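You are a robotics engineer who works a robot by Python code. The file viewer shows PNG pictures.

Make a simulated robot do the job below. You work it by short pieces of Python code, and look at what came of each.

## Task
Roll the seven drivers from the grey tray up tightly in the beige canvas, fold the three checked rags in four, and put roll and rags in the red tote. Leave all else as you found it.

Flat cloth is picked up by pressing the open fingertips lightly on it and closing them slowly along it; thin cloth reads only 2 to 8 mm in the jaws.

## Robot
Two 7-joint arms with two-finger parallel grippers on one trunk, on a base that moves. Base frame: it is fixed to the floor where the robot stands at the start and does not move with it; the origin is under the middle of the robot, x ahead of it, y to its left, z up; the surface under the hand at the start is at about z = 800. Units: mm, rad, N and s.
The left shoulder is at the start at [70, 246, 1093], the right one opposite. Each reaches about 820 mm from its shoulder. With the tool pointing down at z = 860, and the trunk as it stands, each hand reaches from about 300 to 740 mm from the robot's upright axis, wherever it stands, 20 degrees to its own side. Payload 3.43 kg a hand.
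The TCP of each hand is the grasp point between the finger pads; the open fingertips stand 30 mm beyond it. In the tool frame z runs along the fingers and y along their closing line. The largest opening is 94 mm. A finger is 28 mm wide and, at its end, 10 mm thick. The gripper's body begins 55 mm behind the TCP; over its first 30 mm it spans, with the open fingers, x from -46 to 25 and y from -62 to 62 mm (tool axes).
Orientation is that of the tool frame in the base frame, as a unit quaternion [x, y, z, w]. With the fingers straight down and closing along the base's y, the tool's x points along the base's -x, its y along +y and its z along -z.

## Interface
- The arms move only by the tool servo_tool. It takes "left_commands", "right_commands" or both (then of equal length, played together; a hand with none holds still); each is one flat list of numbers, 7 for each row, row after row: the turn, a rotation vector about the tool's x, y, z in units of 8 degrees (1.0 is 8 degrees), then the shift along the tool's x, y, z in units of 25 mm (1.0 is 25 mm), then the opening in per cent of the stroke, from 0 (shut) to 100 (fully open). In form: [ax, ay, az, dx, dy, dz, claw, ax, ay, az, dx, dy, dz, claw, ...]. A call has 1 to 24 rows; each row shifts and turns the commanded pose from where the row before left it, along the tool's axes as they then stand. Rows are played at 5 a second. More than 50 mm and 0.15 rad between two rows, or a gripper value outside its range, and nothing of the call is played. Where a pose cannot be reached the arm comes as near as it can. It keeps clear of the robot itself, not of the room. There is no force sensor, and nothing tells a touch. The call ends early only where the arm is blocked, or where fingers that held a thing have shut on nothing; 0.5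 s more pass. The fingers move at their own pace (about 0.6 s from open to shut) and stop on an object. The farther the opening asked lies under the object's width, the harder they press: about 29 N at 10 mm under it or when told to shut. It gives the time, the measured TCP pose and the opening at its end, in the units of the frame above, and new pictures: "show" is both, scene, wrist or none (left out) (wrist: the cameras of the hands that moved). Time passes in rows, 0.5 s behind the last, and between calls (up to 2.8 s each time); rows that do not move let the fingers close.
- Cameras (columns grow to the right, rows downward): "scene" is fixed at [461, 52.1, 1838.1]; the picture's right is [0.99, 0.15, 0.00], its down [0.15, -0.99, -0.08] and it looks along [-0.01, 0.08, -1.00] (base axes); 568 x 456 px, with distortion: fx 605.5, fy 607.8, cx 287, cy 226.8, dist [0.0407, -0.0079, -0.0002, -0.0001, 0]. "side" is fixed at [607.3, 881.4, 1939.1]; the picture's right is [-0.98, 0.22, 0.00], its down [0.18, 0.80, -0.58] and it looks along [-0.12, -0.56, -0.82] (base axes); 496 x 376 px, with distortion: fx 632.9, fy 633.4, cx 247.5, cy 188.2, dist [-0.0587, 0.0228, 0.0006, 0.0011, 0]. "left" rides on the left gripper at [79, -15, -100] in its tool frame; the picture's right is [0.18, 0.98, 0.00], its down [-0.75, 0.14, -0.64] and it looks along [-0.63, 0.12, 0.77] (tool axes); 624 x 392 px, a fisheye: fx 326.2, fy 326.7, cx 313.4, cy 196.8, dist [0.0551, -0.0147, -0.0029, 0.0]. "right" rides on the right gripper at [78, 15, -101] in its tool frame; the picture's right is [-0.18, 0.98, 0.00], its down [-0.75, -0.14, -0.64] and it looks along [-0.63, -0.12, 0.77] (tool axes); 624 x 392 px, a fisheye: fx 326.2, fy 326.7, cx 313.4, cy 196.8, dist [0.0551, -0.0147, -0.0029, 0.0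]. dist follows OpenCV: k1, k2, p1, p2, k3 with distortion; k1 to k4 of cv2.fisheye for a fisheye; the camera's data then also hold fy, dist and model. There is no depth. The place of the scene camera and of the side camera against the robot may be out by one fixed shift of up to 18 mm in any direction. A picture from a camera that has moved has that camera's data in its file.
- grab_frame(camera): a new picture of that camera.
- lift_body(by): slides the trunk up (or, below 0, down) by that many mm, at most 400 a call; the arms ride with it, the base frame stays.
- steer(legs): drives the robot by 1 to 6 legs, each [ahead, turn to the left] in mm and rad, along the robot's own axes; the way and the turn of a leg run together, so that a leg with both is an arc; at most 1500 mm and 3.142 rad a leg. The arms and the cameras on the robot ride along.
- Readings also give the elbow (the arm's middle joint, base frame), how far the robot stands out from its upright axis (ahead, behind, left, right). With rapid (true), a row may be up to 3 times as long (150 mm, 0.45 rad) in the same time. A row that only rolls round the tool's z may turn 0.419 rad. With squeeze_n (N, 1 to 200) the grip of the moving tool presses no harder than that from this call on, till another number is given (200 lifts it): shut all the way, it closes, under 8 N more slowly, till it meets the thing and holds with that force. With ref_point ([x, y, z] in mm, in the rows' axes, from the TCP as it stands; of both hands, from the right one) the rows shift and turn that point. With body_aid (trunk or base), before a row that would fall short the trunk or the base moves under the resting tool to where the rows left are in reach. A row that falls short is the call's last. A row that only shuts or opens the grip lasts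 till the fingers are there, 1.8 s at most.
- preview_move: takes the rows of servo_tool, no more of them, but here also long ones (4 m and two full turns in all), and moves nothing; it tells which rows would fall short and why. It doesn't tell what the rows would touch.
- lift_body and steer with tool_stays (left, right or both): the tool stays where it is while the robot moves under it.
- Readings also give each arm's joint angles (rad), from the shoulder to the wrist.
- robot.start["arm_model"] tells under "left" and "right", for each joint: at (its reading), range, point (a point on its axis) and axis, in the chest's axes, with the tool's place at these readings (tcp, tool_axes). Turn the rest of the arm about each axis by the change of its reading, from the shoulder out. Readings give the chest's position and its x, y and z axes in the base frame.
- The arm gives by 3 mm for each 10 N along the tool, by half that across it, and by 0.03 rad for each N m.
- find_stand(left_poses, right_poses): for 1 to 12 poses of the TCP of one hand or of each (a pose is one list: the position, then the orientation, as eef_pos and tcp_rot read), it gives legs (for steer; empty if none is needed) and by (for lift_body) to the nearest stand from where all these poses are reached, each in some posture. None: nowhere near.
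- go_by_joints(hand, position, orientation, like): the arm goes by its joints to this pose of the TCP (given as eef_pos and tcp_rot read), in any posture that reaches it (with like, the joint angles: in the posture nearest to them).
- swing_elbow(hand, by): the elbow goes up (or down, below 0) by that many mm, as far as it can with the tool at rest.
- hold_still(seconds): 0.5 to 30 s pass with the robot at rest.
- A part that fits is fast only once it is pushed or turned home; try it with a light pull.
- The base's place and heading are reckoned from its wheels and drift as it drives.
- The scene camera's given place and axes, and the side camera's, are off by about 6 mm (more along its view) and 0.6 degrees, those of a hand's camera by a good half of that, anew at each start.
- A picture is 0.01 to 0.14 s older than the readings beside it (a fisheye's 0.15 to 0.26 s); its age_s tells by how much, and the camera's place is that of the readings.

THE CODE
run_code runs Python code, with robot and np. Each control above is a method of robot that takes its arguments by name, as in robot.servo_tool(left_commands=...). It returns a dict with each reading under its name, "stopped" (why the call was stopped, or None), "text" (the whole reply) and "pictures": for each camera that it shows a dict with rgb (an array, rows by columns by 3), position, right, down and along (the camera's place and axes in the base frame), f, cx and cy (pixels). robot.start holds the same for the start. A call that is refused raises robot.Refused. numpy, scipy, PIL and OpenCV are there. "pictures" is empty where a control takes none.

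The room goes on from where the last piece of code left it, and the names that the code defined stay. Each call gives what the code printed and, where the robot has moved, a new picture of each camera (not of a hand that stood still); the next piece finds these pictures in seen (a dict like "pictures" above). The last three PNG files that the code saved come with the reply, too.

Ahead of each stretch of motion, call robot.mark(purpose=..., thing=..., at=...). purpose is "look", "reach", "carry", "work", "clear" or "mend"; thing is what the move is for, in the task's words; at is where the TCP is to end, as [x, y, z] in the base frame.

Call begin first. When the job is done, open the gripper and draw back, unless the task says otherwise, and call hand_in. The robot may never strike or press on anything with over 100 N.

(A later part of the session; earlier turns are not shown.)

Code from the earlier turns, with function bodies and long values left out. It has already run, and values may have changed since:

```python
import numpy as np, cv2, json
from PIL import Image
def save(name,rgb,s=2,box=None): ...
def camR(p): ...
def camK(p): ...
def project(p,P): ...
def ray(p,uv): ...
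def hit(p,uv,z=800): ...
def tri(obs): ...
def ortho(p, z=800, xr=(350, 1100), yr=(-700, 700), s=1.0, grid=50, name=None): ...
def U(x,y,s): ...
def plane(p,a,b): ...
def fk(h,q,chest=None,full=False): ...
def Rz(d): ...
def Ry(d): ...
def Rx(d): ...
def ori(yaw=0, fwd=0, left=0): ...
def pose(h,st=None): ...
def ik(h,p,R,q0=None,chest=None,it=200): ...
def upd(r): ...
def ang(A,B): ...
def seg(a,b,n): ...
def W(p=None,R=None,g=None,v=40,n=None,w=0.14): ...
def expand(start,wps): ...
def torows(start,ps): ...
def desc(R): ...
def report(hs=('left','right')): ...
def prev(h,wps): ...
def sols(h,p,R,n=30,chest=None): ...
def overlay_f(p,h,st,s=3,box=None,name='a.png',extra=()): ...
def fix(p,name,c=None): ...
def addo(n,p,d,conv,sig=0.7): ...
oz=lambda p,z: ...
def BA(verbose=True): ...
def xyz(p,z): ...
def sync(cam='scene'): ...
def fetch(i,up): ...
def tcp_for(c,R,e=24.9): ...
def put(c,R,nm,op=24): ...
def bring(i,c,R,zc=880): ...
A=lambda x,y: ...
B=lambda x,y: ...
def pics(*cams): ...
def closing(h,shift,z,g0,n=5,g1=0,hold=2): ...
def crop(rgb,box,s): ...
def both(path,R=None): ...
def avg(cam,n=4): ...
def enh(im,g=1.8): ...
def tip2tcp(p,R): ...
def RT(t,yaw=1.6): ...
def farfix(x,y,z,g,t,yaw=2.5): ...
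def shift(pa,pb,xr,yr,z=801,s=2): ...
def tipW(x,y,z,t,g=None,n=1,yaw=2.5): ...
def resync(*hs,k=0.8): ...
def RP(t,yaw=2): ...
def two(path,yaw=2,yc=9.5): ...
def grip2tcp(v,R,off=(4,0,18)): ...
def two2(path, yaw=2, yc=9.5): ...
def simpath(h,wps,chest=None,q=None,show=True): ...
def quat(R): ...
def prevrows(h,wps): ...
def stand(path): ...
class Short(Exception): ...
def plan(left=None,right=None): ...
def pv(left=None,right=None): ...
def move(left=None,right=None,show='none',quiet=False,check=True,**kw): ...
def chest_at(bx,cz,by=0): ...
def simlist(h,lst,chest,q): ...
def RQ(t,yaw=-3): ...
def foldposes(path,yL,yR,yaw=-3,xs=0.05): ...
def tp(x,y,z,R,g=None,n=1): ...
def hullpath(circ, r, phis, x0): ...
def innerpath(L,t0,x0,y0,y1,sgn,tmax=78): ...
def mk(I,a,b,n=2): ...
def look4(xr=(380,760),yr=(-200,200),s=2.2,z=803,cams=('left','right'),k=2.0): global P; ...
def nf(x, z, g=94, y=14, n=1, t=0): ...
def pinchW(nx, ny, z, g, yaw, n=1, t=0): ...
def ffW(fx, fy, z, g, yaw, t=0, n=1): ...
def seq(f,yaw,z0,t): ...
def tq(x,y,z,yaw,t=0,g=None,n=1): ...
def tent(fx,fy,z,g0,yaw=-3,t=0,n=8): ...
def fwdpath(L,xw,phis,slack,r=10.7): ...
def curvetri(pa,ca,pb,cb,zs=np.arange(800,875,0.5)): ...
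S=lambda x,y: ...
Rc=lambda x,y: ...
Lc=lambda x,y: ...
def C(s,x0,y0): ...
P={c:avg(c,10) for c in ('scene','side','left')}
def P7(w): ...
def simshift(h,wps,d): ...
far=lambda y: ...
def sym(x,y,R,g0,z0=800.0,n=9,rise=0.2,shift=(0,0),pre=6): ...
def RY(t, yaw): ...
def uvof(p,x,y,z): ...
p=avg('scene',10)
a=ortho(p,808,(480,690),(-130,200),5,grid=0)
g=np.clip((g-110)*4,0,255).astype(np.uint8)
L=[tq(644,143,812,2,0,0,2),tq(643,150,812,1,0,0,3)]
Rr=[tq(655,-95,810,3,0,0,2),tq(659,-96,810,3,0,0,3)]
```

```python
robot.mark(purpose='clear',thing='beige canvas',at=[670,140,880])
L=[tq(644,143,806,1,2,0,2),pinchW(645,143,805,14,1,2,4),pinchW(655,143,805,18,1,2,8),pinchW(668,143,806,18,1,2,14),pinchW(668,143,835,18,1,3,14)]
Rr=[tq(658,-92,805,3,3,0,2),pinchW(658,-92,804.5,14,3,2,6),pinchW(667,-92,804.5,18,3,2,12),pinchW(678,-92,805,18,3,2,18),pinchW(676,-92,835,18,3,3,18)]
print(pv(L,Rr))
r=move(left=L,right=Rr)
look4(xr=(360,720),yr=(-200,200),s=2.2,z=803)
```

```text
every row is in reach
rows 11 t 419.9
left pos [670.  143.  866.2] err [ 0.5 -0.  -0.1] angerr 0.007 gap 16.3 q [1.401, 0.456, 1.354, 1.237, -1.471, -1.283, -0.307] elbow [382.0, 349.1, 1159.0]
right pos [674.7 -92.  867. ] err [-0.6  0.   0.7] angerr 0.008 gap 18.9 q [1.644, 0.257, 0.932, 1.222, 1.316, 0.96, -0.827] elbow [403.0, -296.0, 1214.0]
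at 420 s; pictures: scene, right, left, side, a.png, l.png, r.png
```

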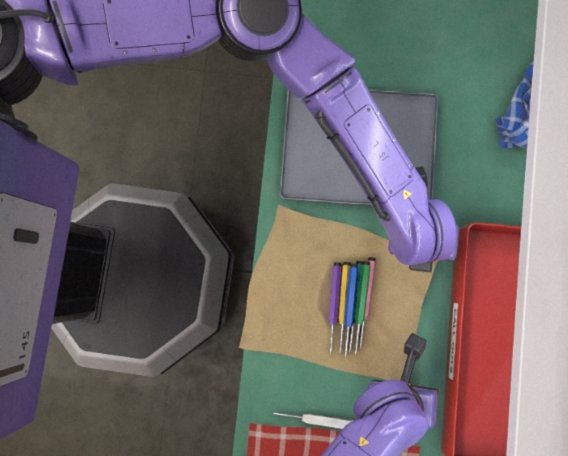

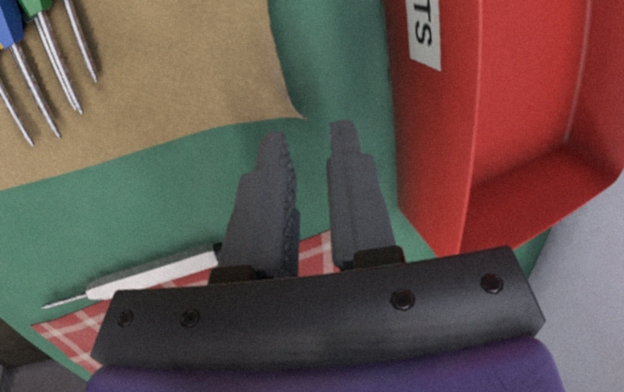

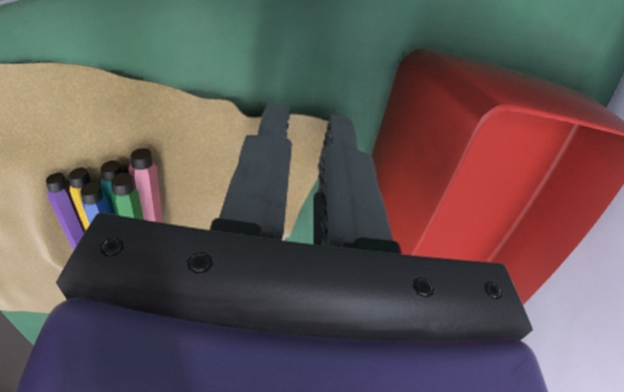

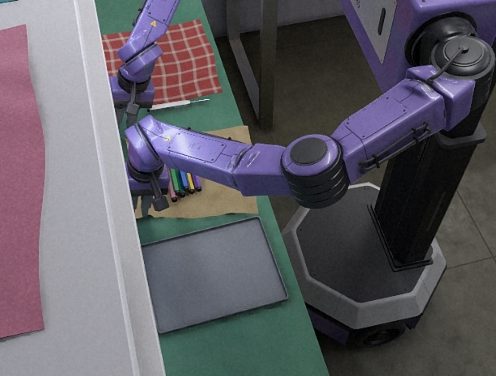

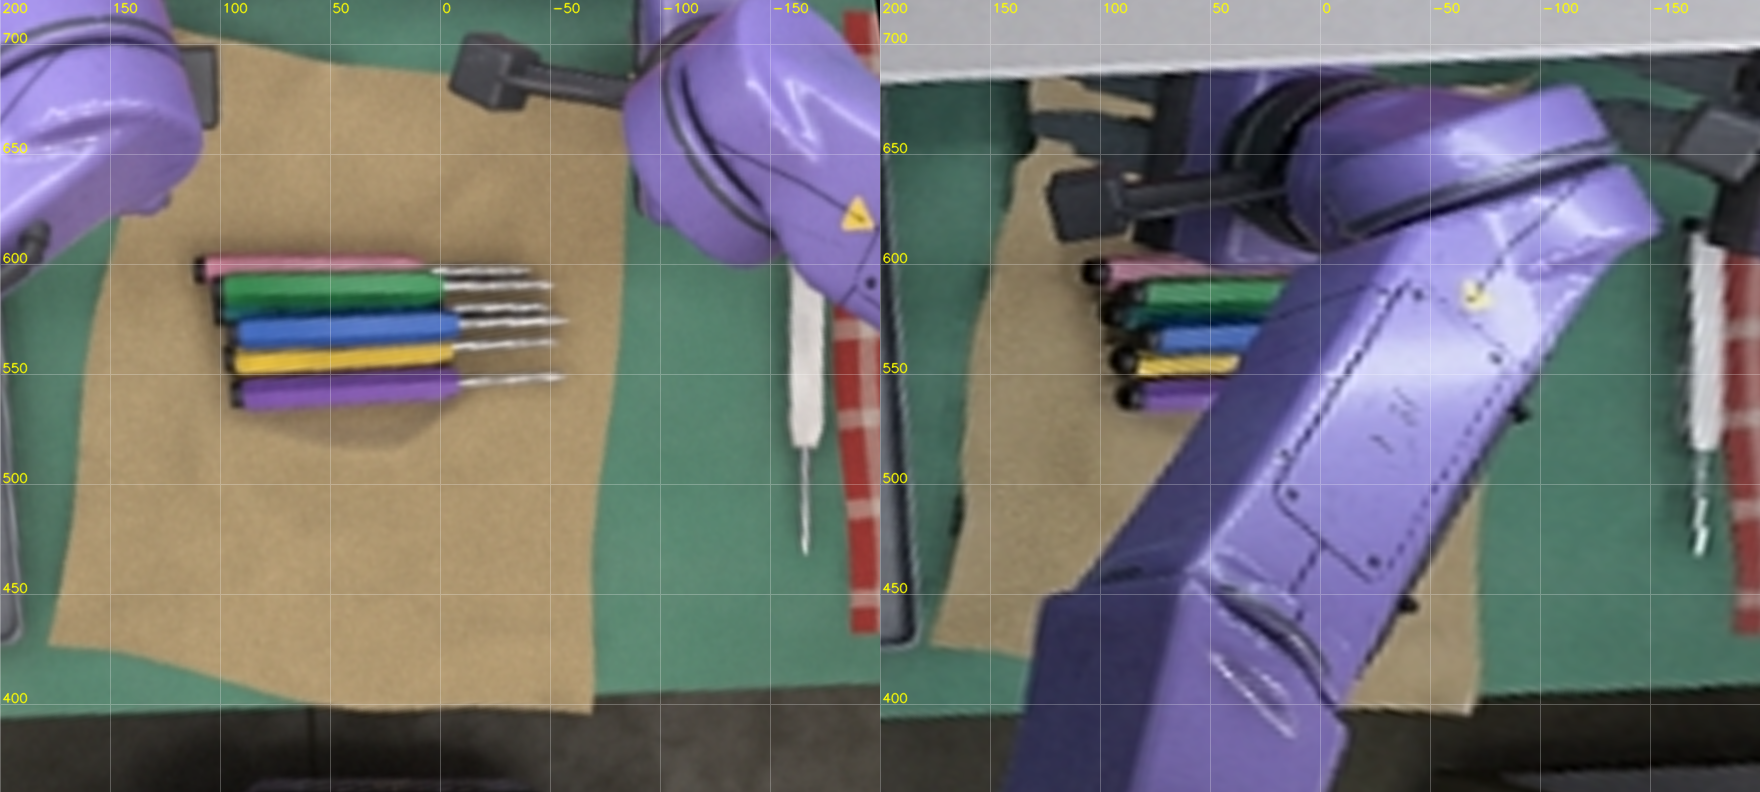

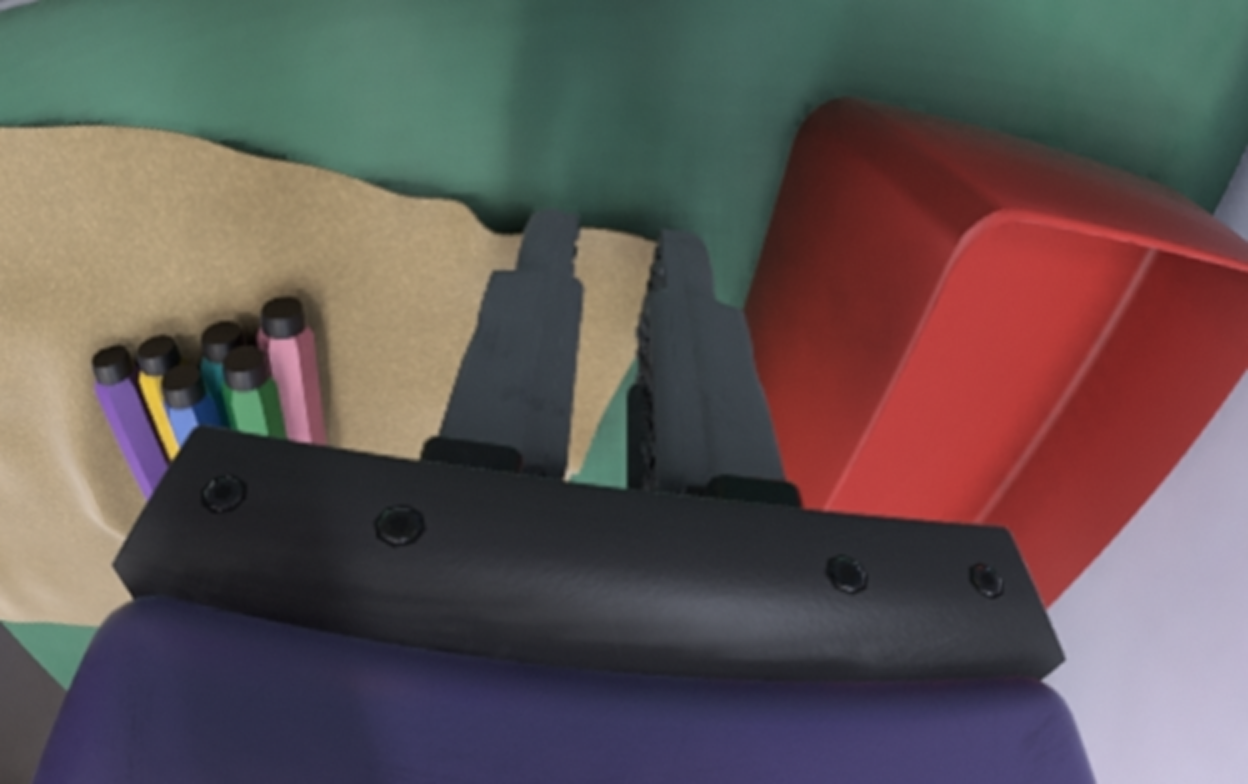

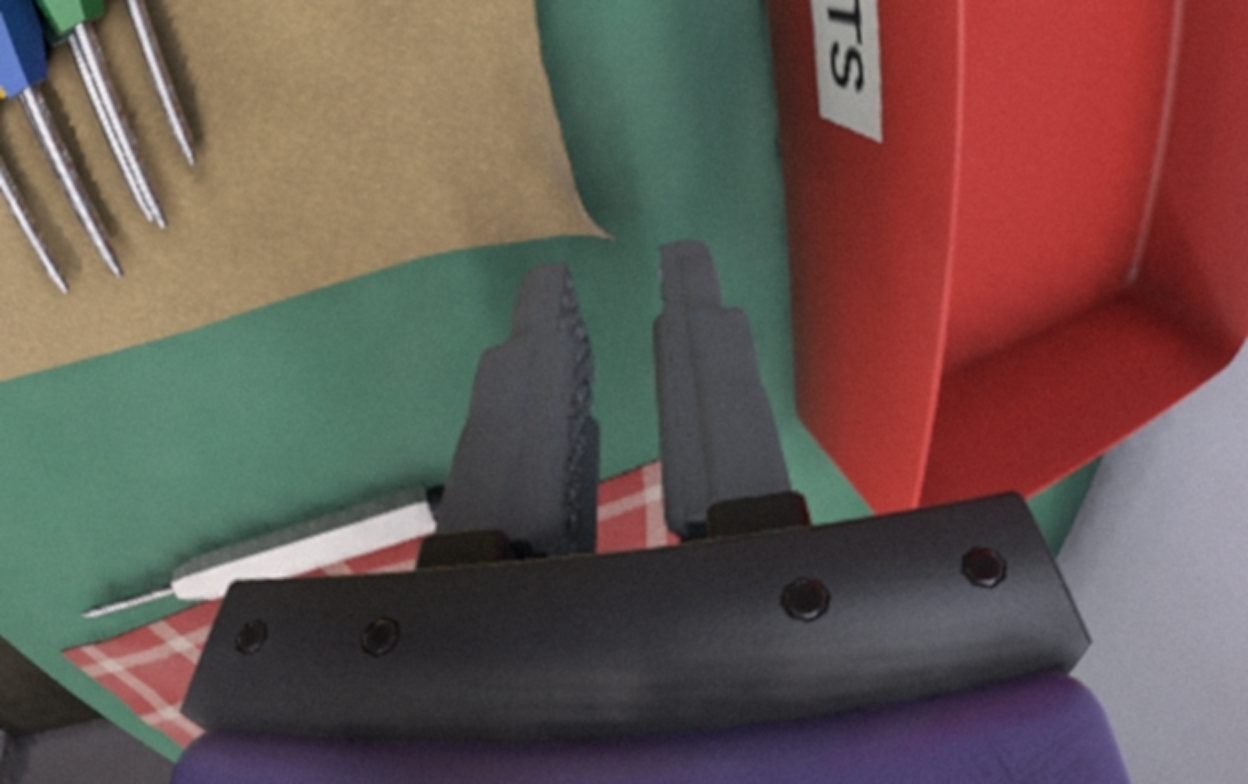

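```python
resync('left','right')
robot.mark(purpose='mend',thing='beige canvas',at=[432,121,830])
L=[tq(600,147,845,-2,8,18,2),tq(520,147,835,-6,2,18,2),tq(482,145,812,-8,0,18,2),tq(479,145,803,-8,0,18,1),tq(479,145,799.6,-8,0,18,2),tq(432,121,799.6,2,0,18,9),W(n=1)]
Rr=[tq(600,-85,848,-2,10,18,2),tq(510,-62,840,-6,3,18,2),tq(458,-51,813,-8,0,18,2),tq(454,-50,803,-8,0,18,1),tq(454,-50,799.6,-8,0,18,2),tq(439,-73,799.6,2,0,18,9),W(n=1)]
print(pv(L,Rr))
r=move(left=L,right=Rr)
look4(xr=(360,720),yr=(-200,200),s=2.2,z=803)
```

```text
every row is in reach
rows 19 t 424.7
left pos [433.5 122.1 831.6] err [1.5 1.1 2. ] angerr 0.007 gap 18.2 q [1.36, 0.721, 1.22, 1.993, -1.536, -1.426, 0.239] elbow [343.0, 417.0, 1152.0]
right pos [439.5 -73.  831. ] err [0.5 0.  1.4] angerr 0.003 gap 18.2 q [1.723, 0.37, 0.841, 1.901, 1.204, 1.038, -0.372] elbow [394.0, -329.0, 1234.0]
at 425 s; pictures: scene, right, left, side, a.png, l.png, r.png
```

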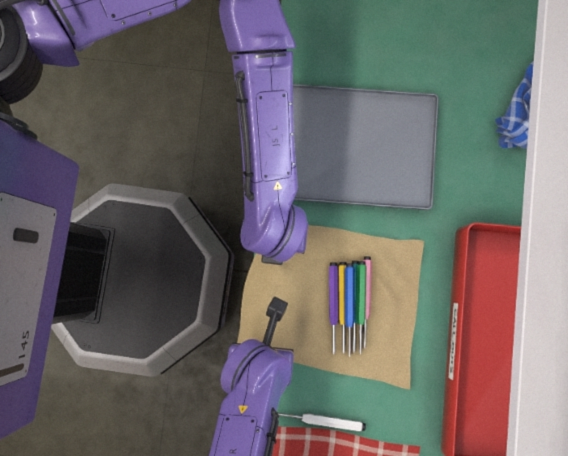

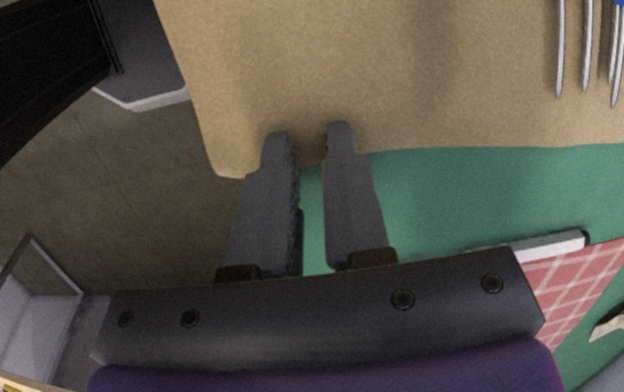

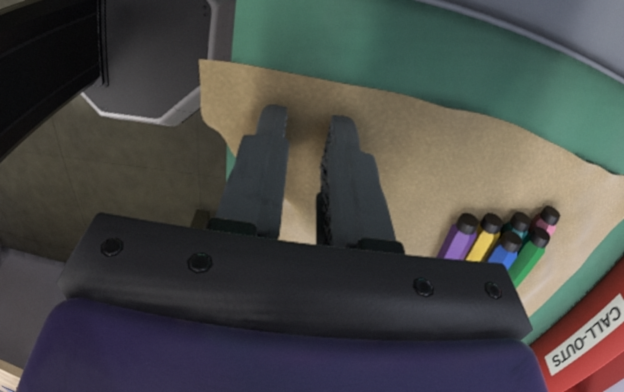

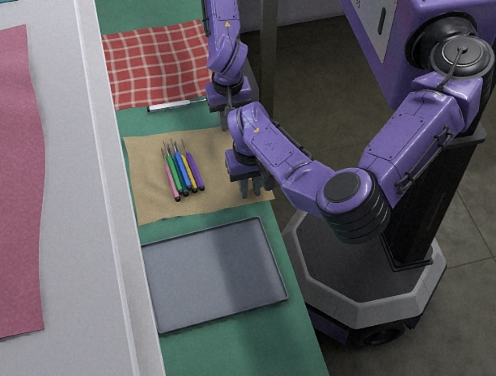

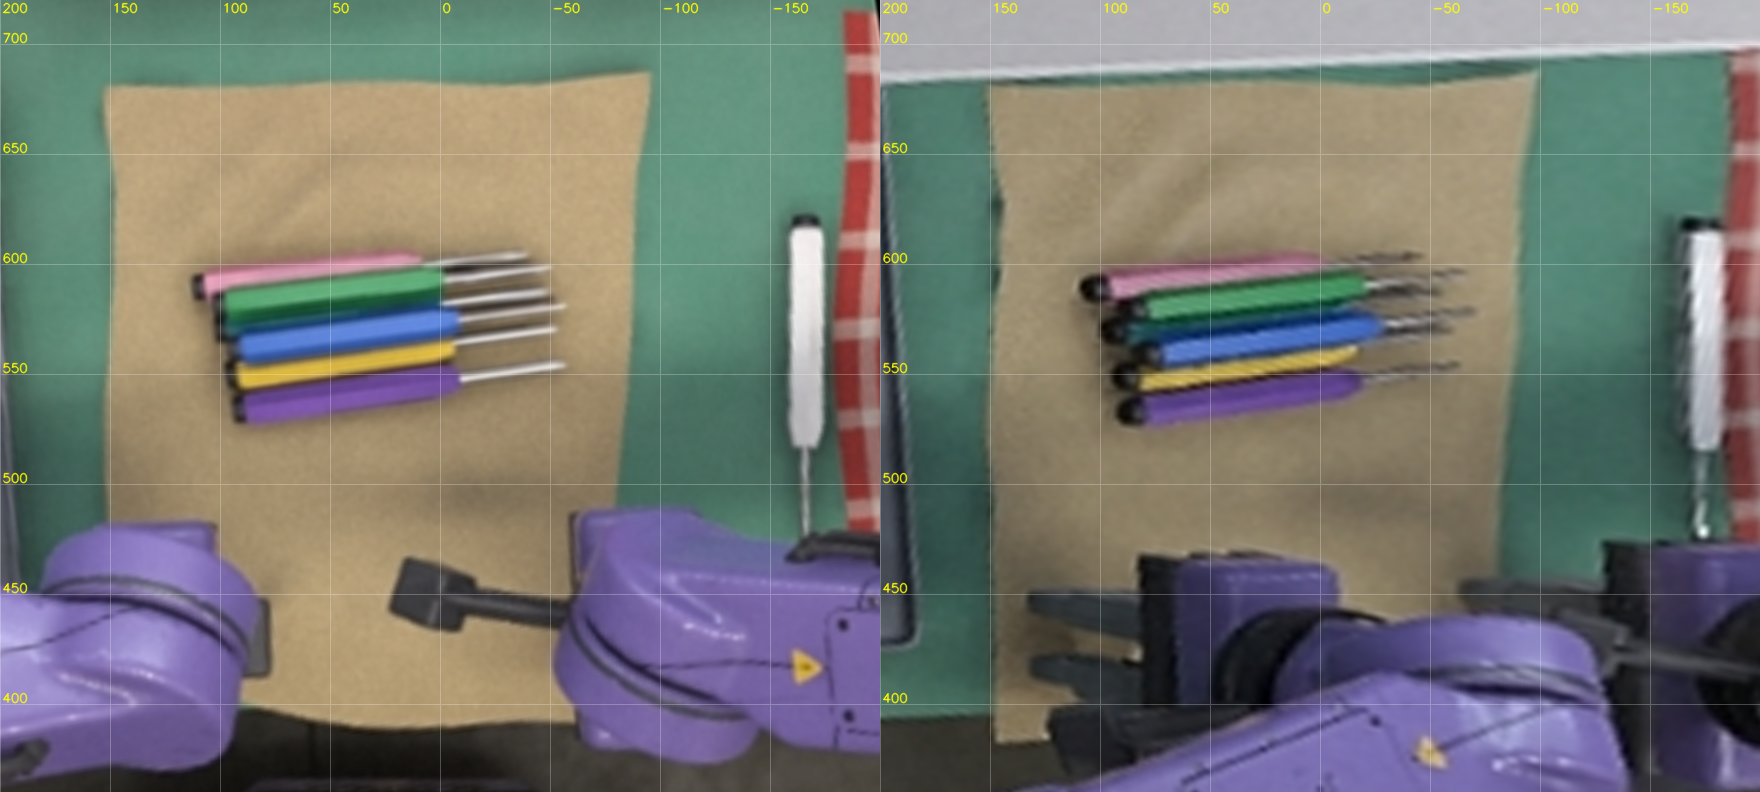

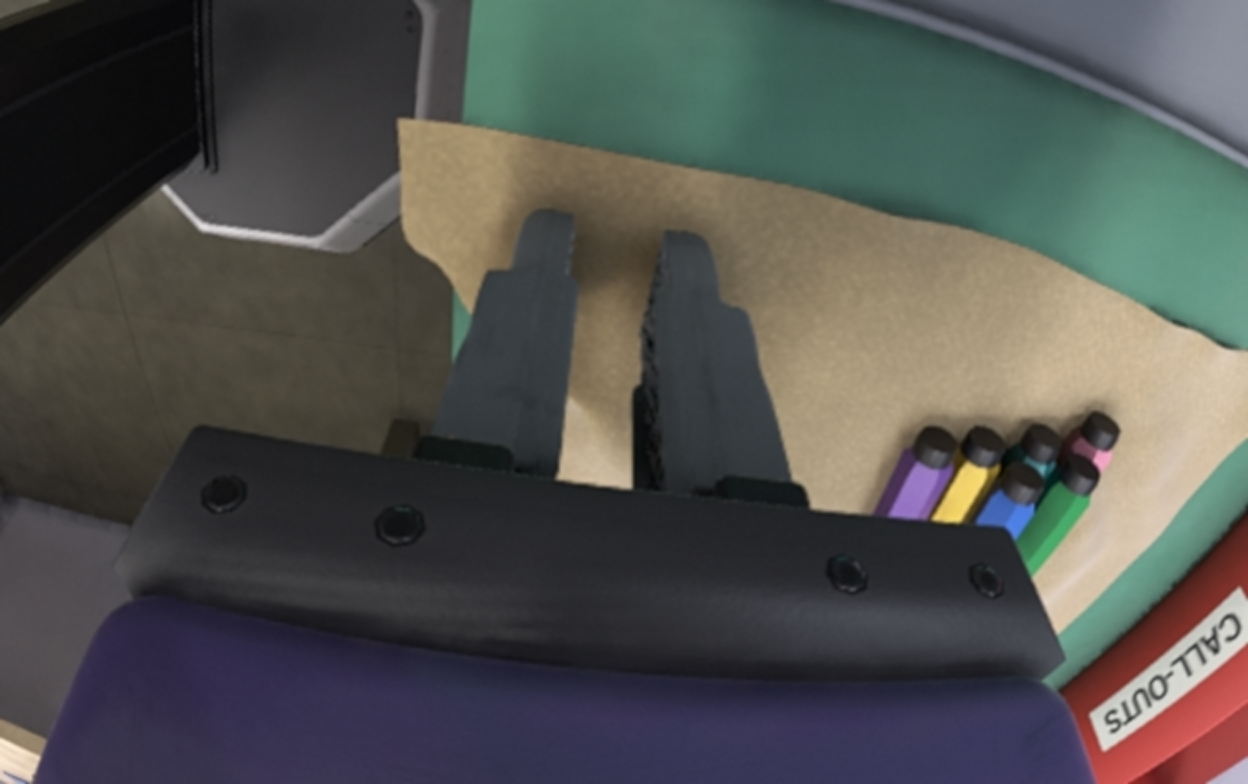

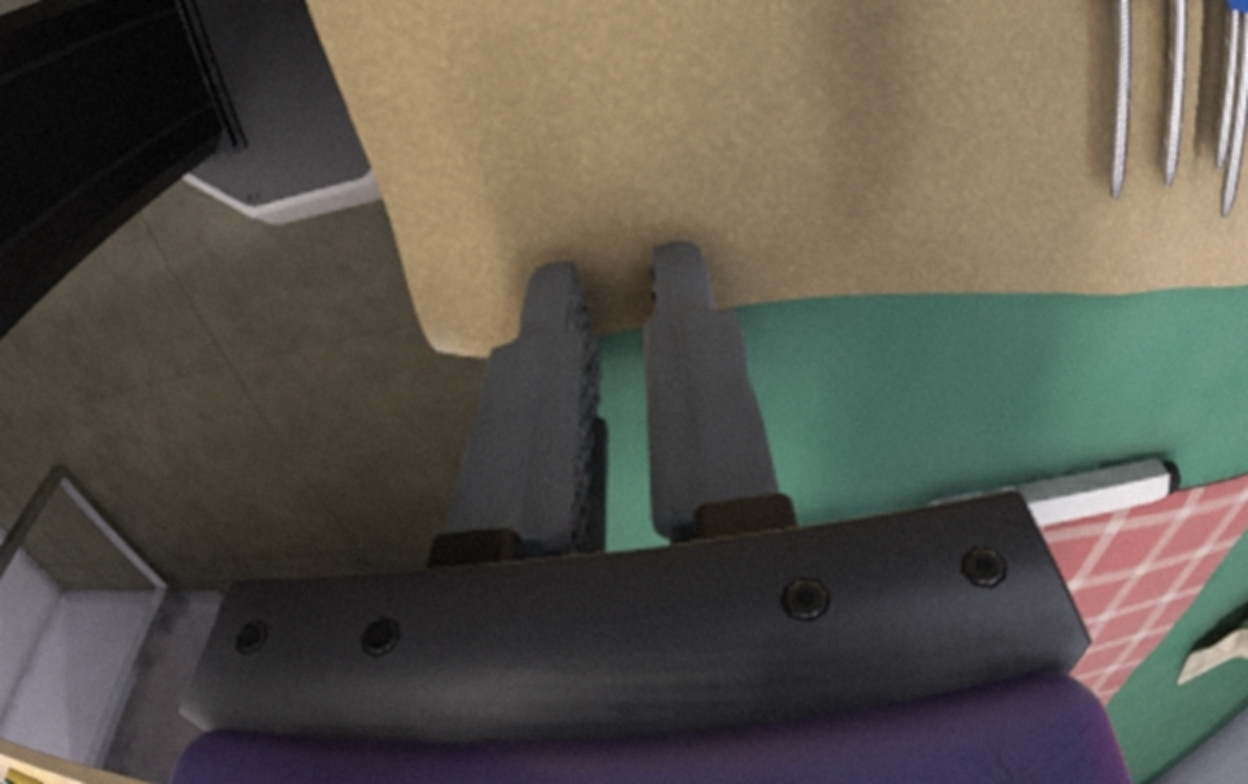

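```python
robot.mark(purpose='mend',thing='beige canvas',at=[417,121,860])
L=[tq(417,121,799.8,2,0,18,4),tq(417,121,812,2,0,18,1),tq(425,135,845,2,0,18,2)]
Rr=[tq(424,-72,799.6,2,0,18,4),tq(424,-72,812,2,0,18,1),tq(440,-90,845,2,0,18,2)]
r=move(left=L,right=Rr)
look4(xr=(360,720),yr=(-200,200),s=2.2,z=803)
```

```text
rows 7 t 426.9
left pos [424.5 135.4 875. ] err [-0.5  0.4  0. ] angerr 0.005 gap 18.7 q [1.449, 0.813, 1.236, 2.117, -1.443, -1.494, 0.26] elbow [331.0, 438.0, 1176.0]
right pos [440.6 -90.8 875. ] err [ 0.6 -0.8  0. ] angerr 0.005 gap 18.6 q [1.84, 0.463, 0.85, 2.005, 1.255, 1.089, -0.435] elbow [381.0, -355.0, 1265.0]
at 427 s; pictures: scene, right, left, side, a.png, l.png, r.png
```

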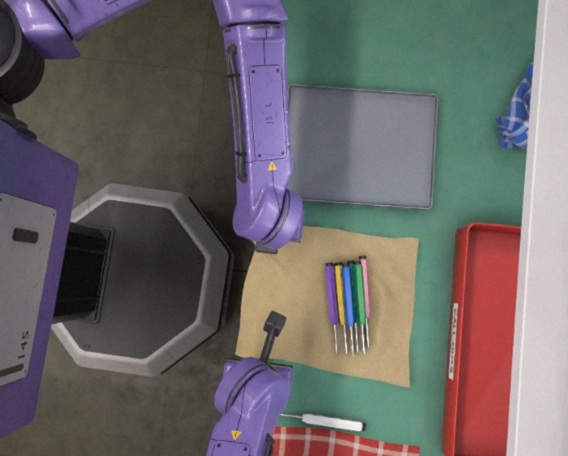

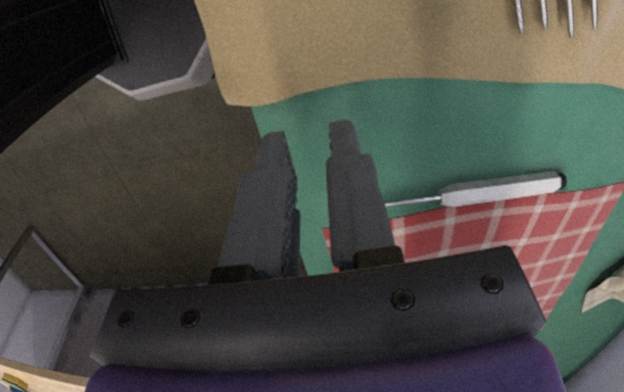

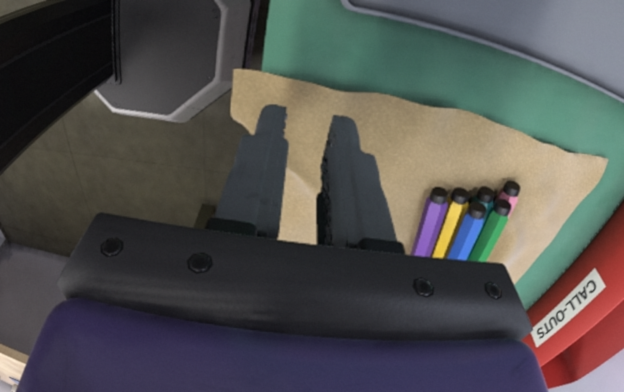

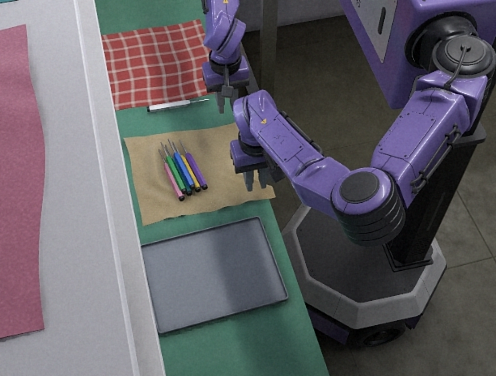

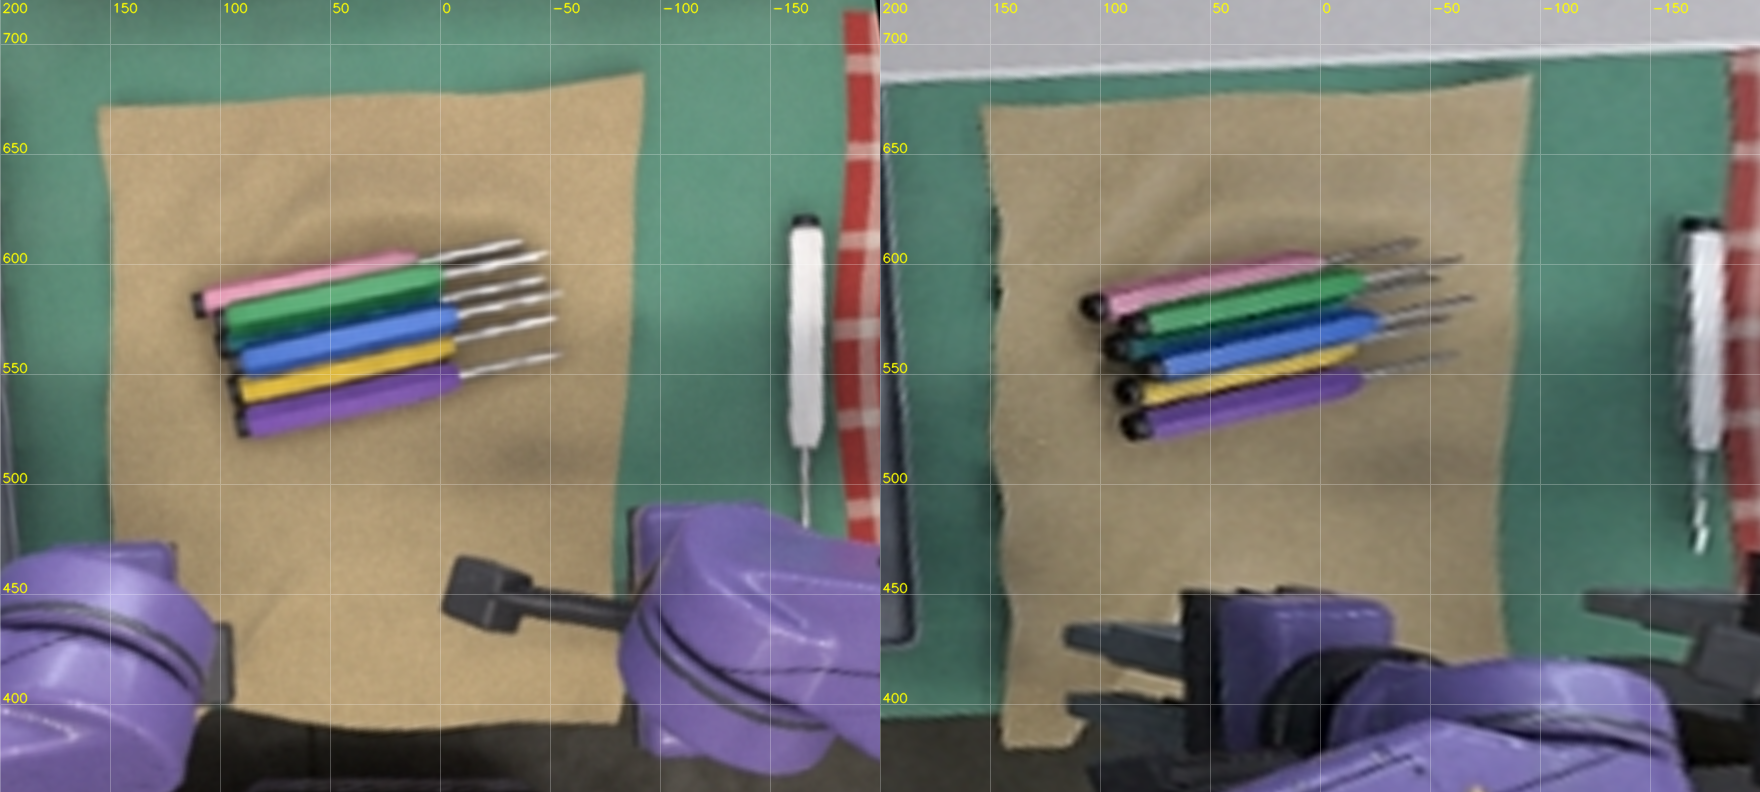

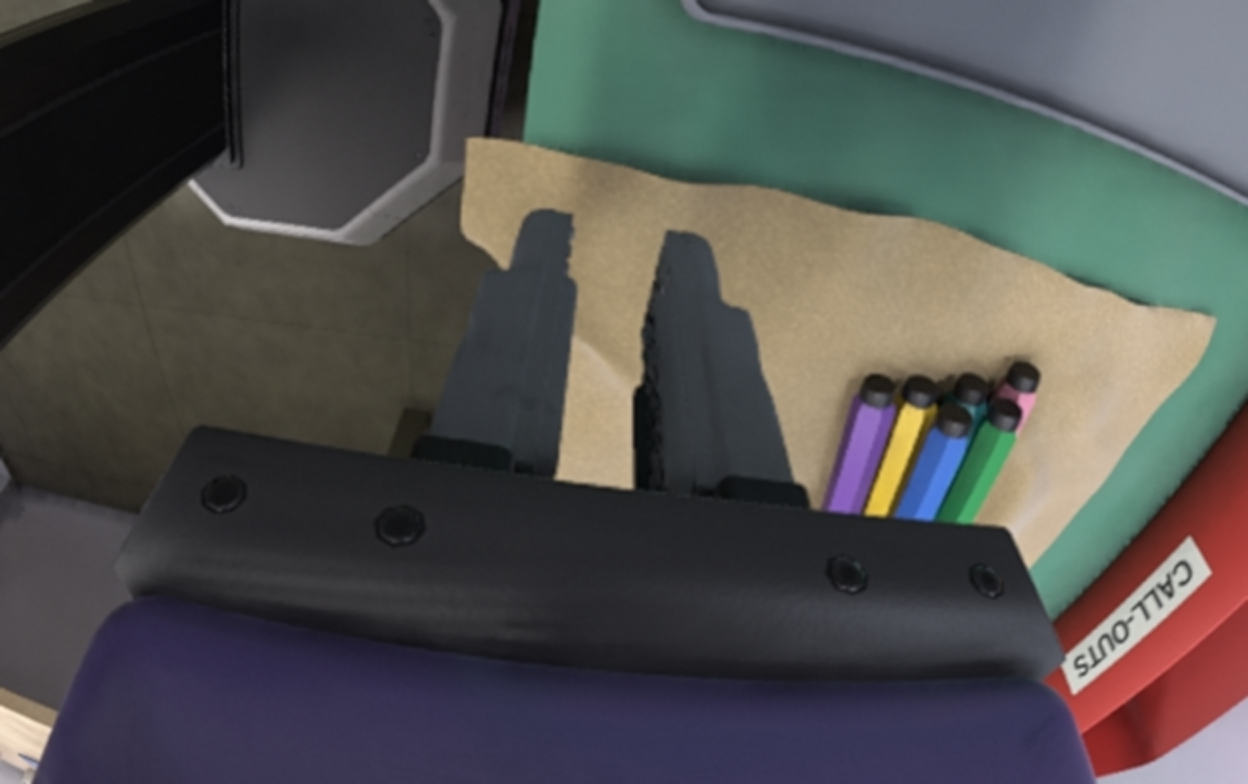

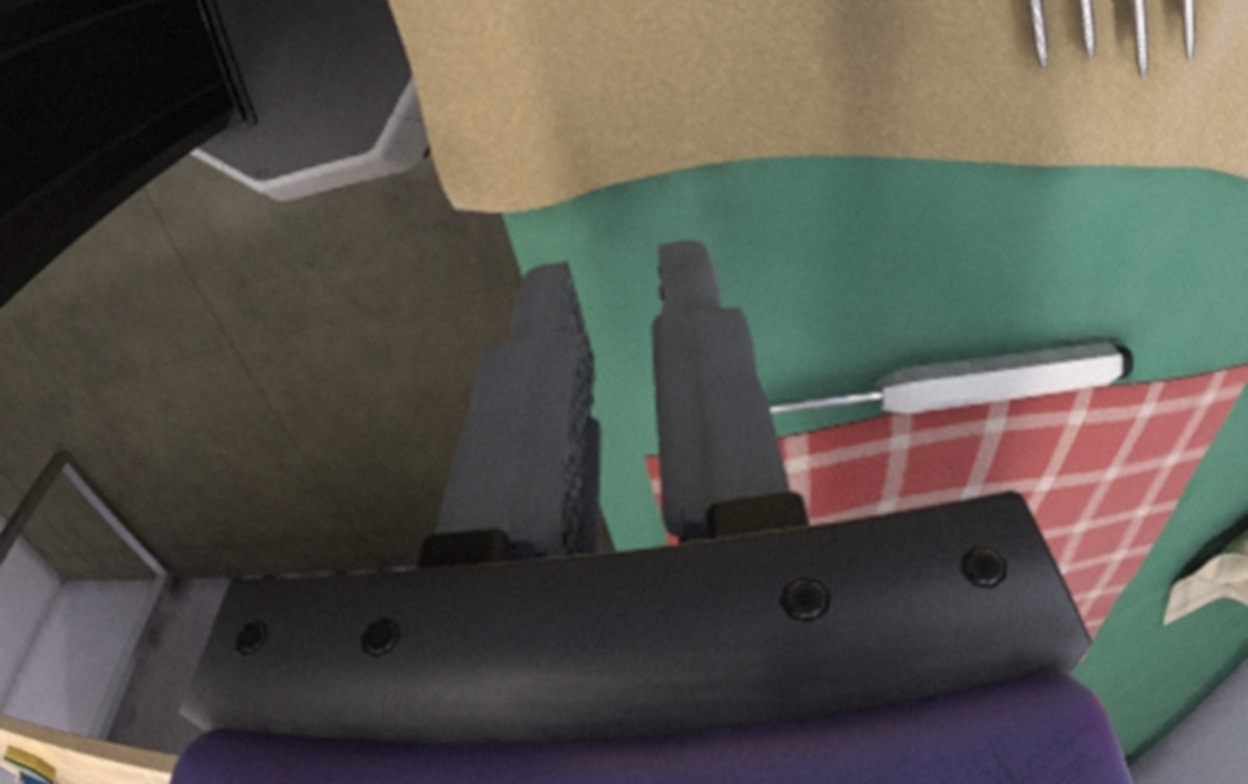

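```python
p=avg('scene',10)
a=ortho(p,809,(500,640),(-80,130),7,grid=10)
Image.fromarray(a).save('a.png')
a=ortho(p,809,(450,640),(-200,-130),5,grid=10)
Image.fromarray(a).save('b.png')
print(robot.start['arm_model']['right'])
```

```text
{'at': [2.17939, 0.0082, 1.03411, 1.3912, 1.8689, 1.4954, -2.48291], 'range': [[-1.15192, 2.96706], [-0.40143, 2.56563], [-2.56563, 2.56563], [0.03491, 2.51327], [-2.86234, 2.86234], [-2.86234, 2.86234], [-3.00197, 3.00197]], 'point': [[69.9, -177.3, 0.0], [69.9, -246.5, 0.0], [141.1, -247.2, 49.7], [316.2, -223.4, 153.3], [385.7, -137.9, 139.4], [485.7, 54.1, 69.7], [485.8, 54.1, 14.7]], 'axis': [[0.0, -1.0, -0.0002], [0.5718, 0.0002, -0.8204], [0.8204, -0.0083, 0.5718], [-0.488, 0.5111, 0.7075], [0.4399, 0.8441, -0.3064], [-0.5281, 0.6861, -0.5004], [0.0005, 0.0001, -1.0]], 'slides': [False, False, False, False, False, False, False], 'tcp': [485.8, 54.1, -120.3], 'tool_axes': [[-1.0, 0.0025, -0.0005], [0.0025, 1.0, 0.0001], [0.0005, 0.0001, -1.0]]}
at 427 s; pictures: a.png, b.png
```

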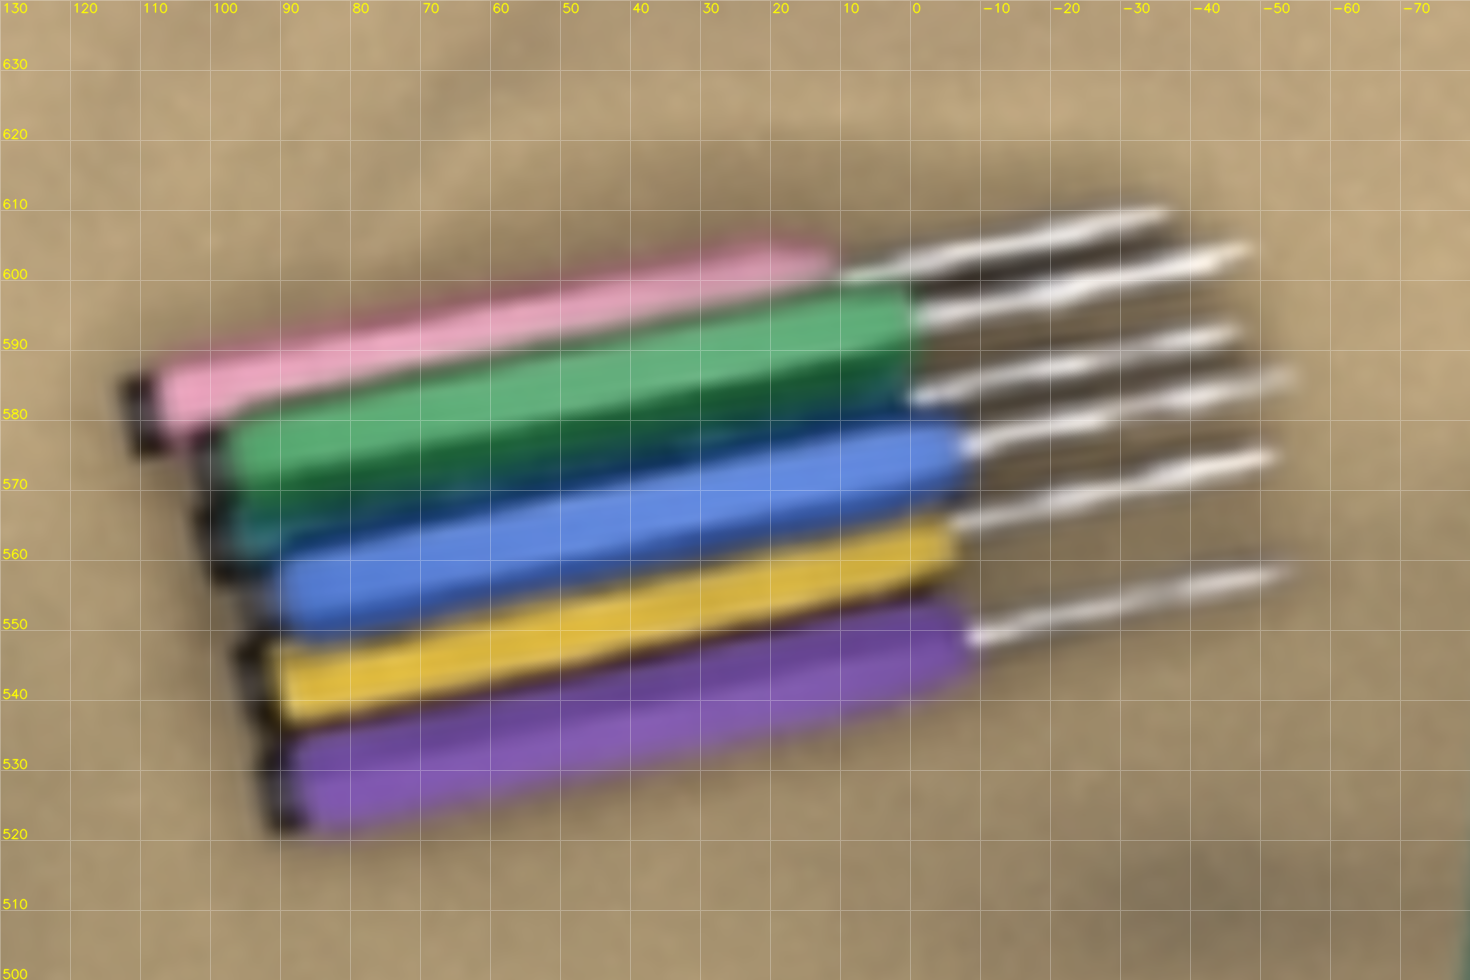

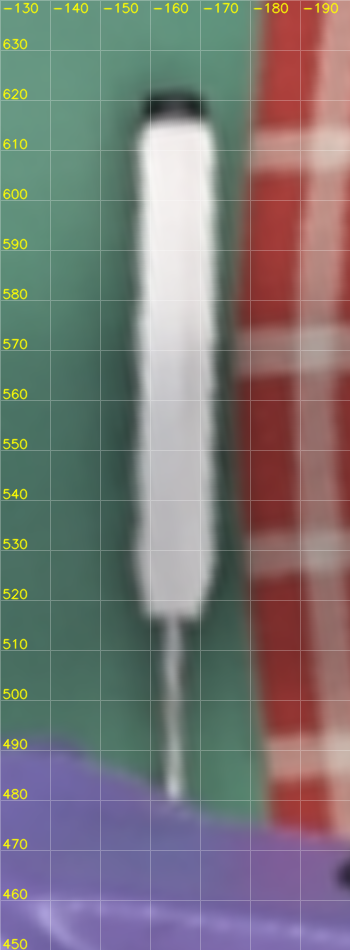

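```python
resync('left','right')
robot.mark(purpose='reach',thing='purple driver',at=[550,-29,836])
L=[tq(470,105,856,5,0,16,3),tq(530,20,852,10,0,16,3),tq(550,-29,836,12.3,0,16,3)]
Rr=[tp(490,-150,860,RY(0,65),22,3),tp(550,-195,862,RY(0,30),26,3),tp(585,-205,862,RY(0,0),26,3)]
print(pv(L,Rr))
r=move(left=L,right=Rr)
look4(xr=(360,720),yr=(-200,200),s=2.2,z=803)
```

```text
every row is in reach
rows 13 t 430.1
left pos [550.6 -28.8 866.1] err [0.6 0.2 0.1] angerr 0.006 gap 15.7 q [1.4, 0.124, 1.337, 1.265, -1.213, -1.522, 0.264] elbow [400.0, 254.0, 1155.0]
right pos [ 585.5 -205.2  891.6] err [ 0.5 -0.2 -0.4] angerr 0.003 gap 24.5 q [1.775, 0.632, 0.913, 1.55, 1.435, 1.229, 0.473] elbow [363.0, -397.0, 1244.0]
at 430 s; pictures: scene, right, left, side, a.png, l.png, r.png
```

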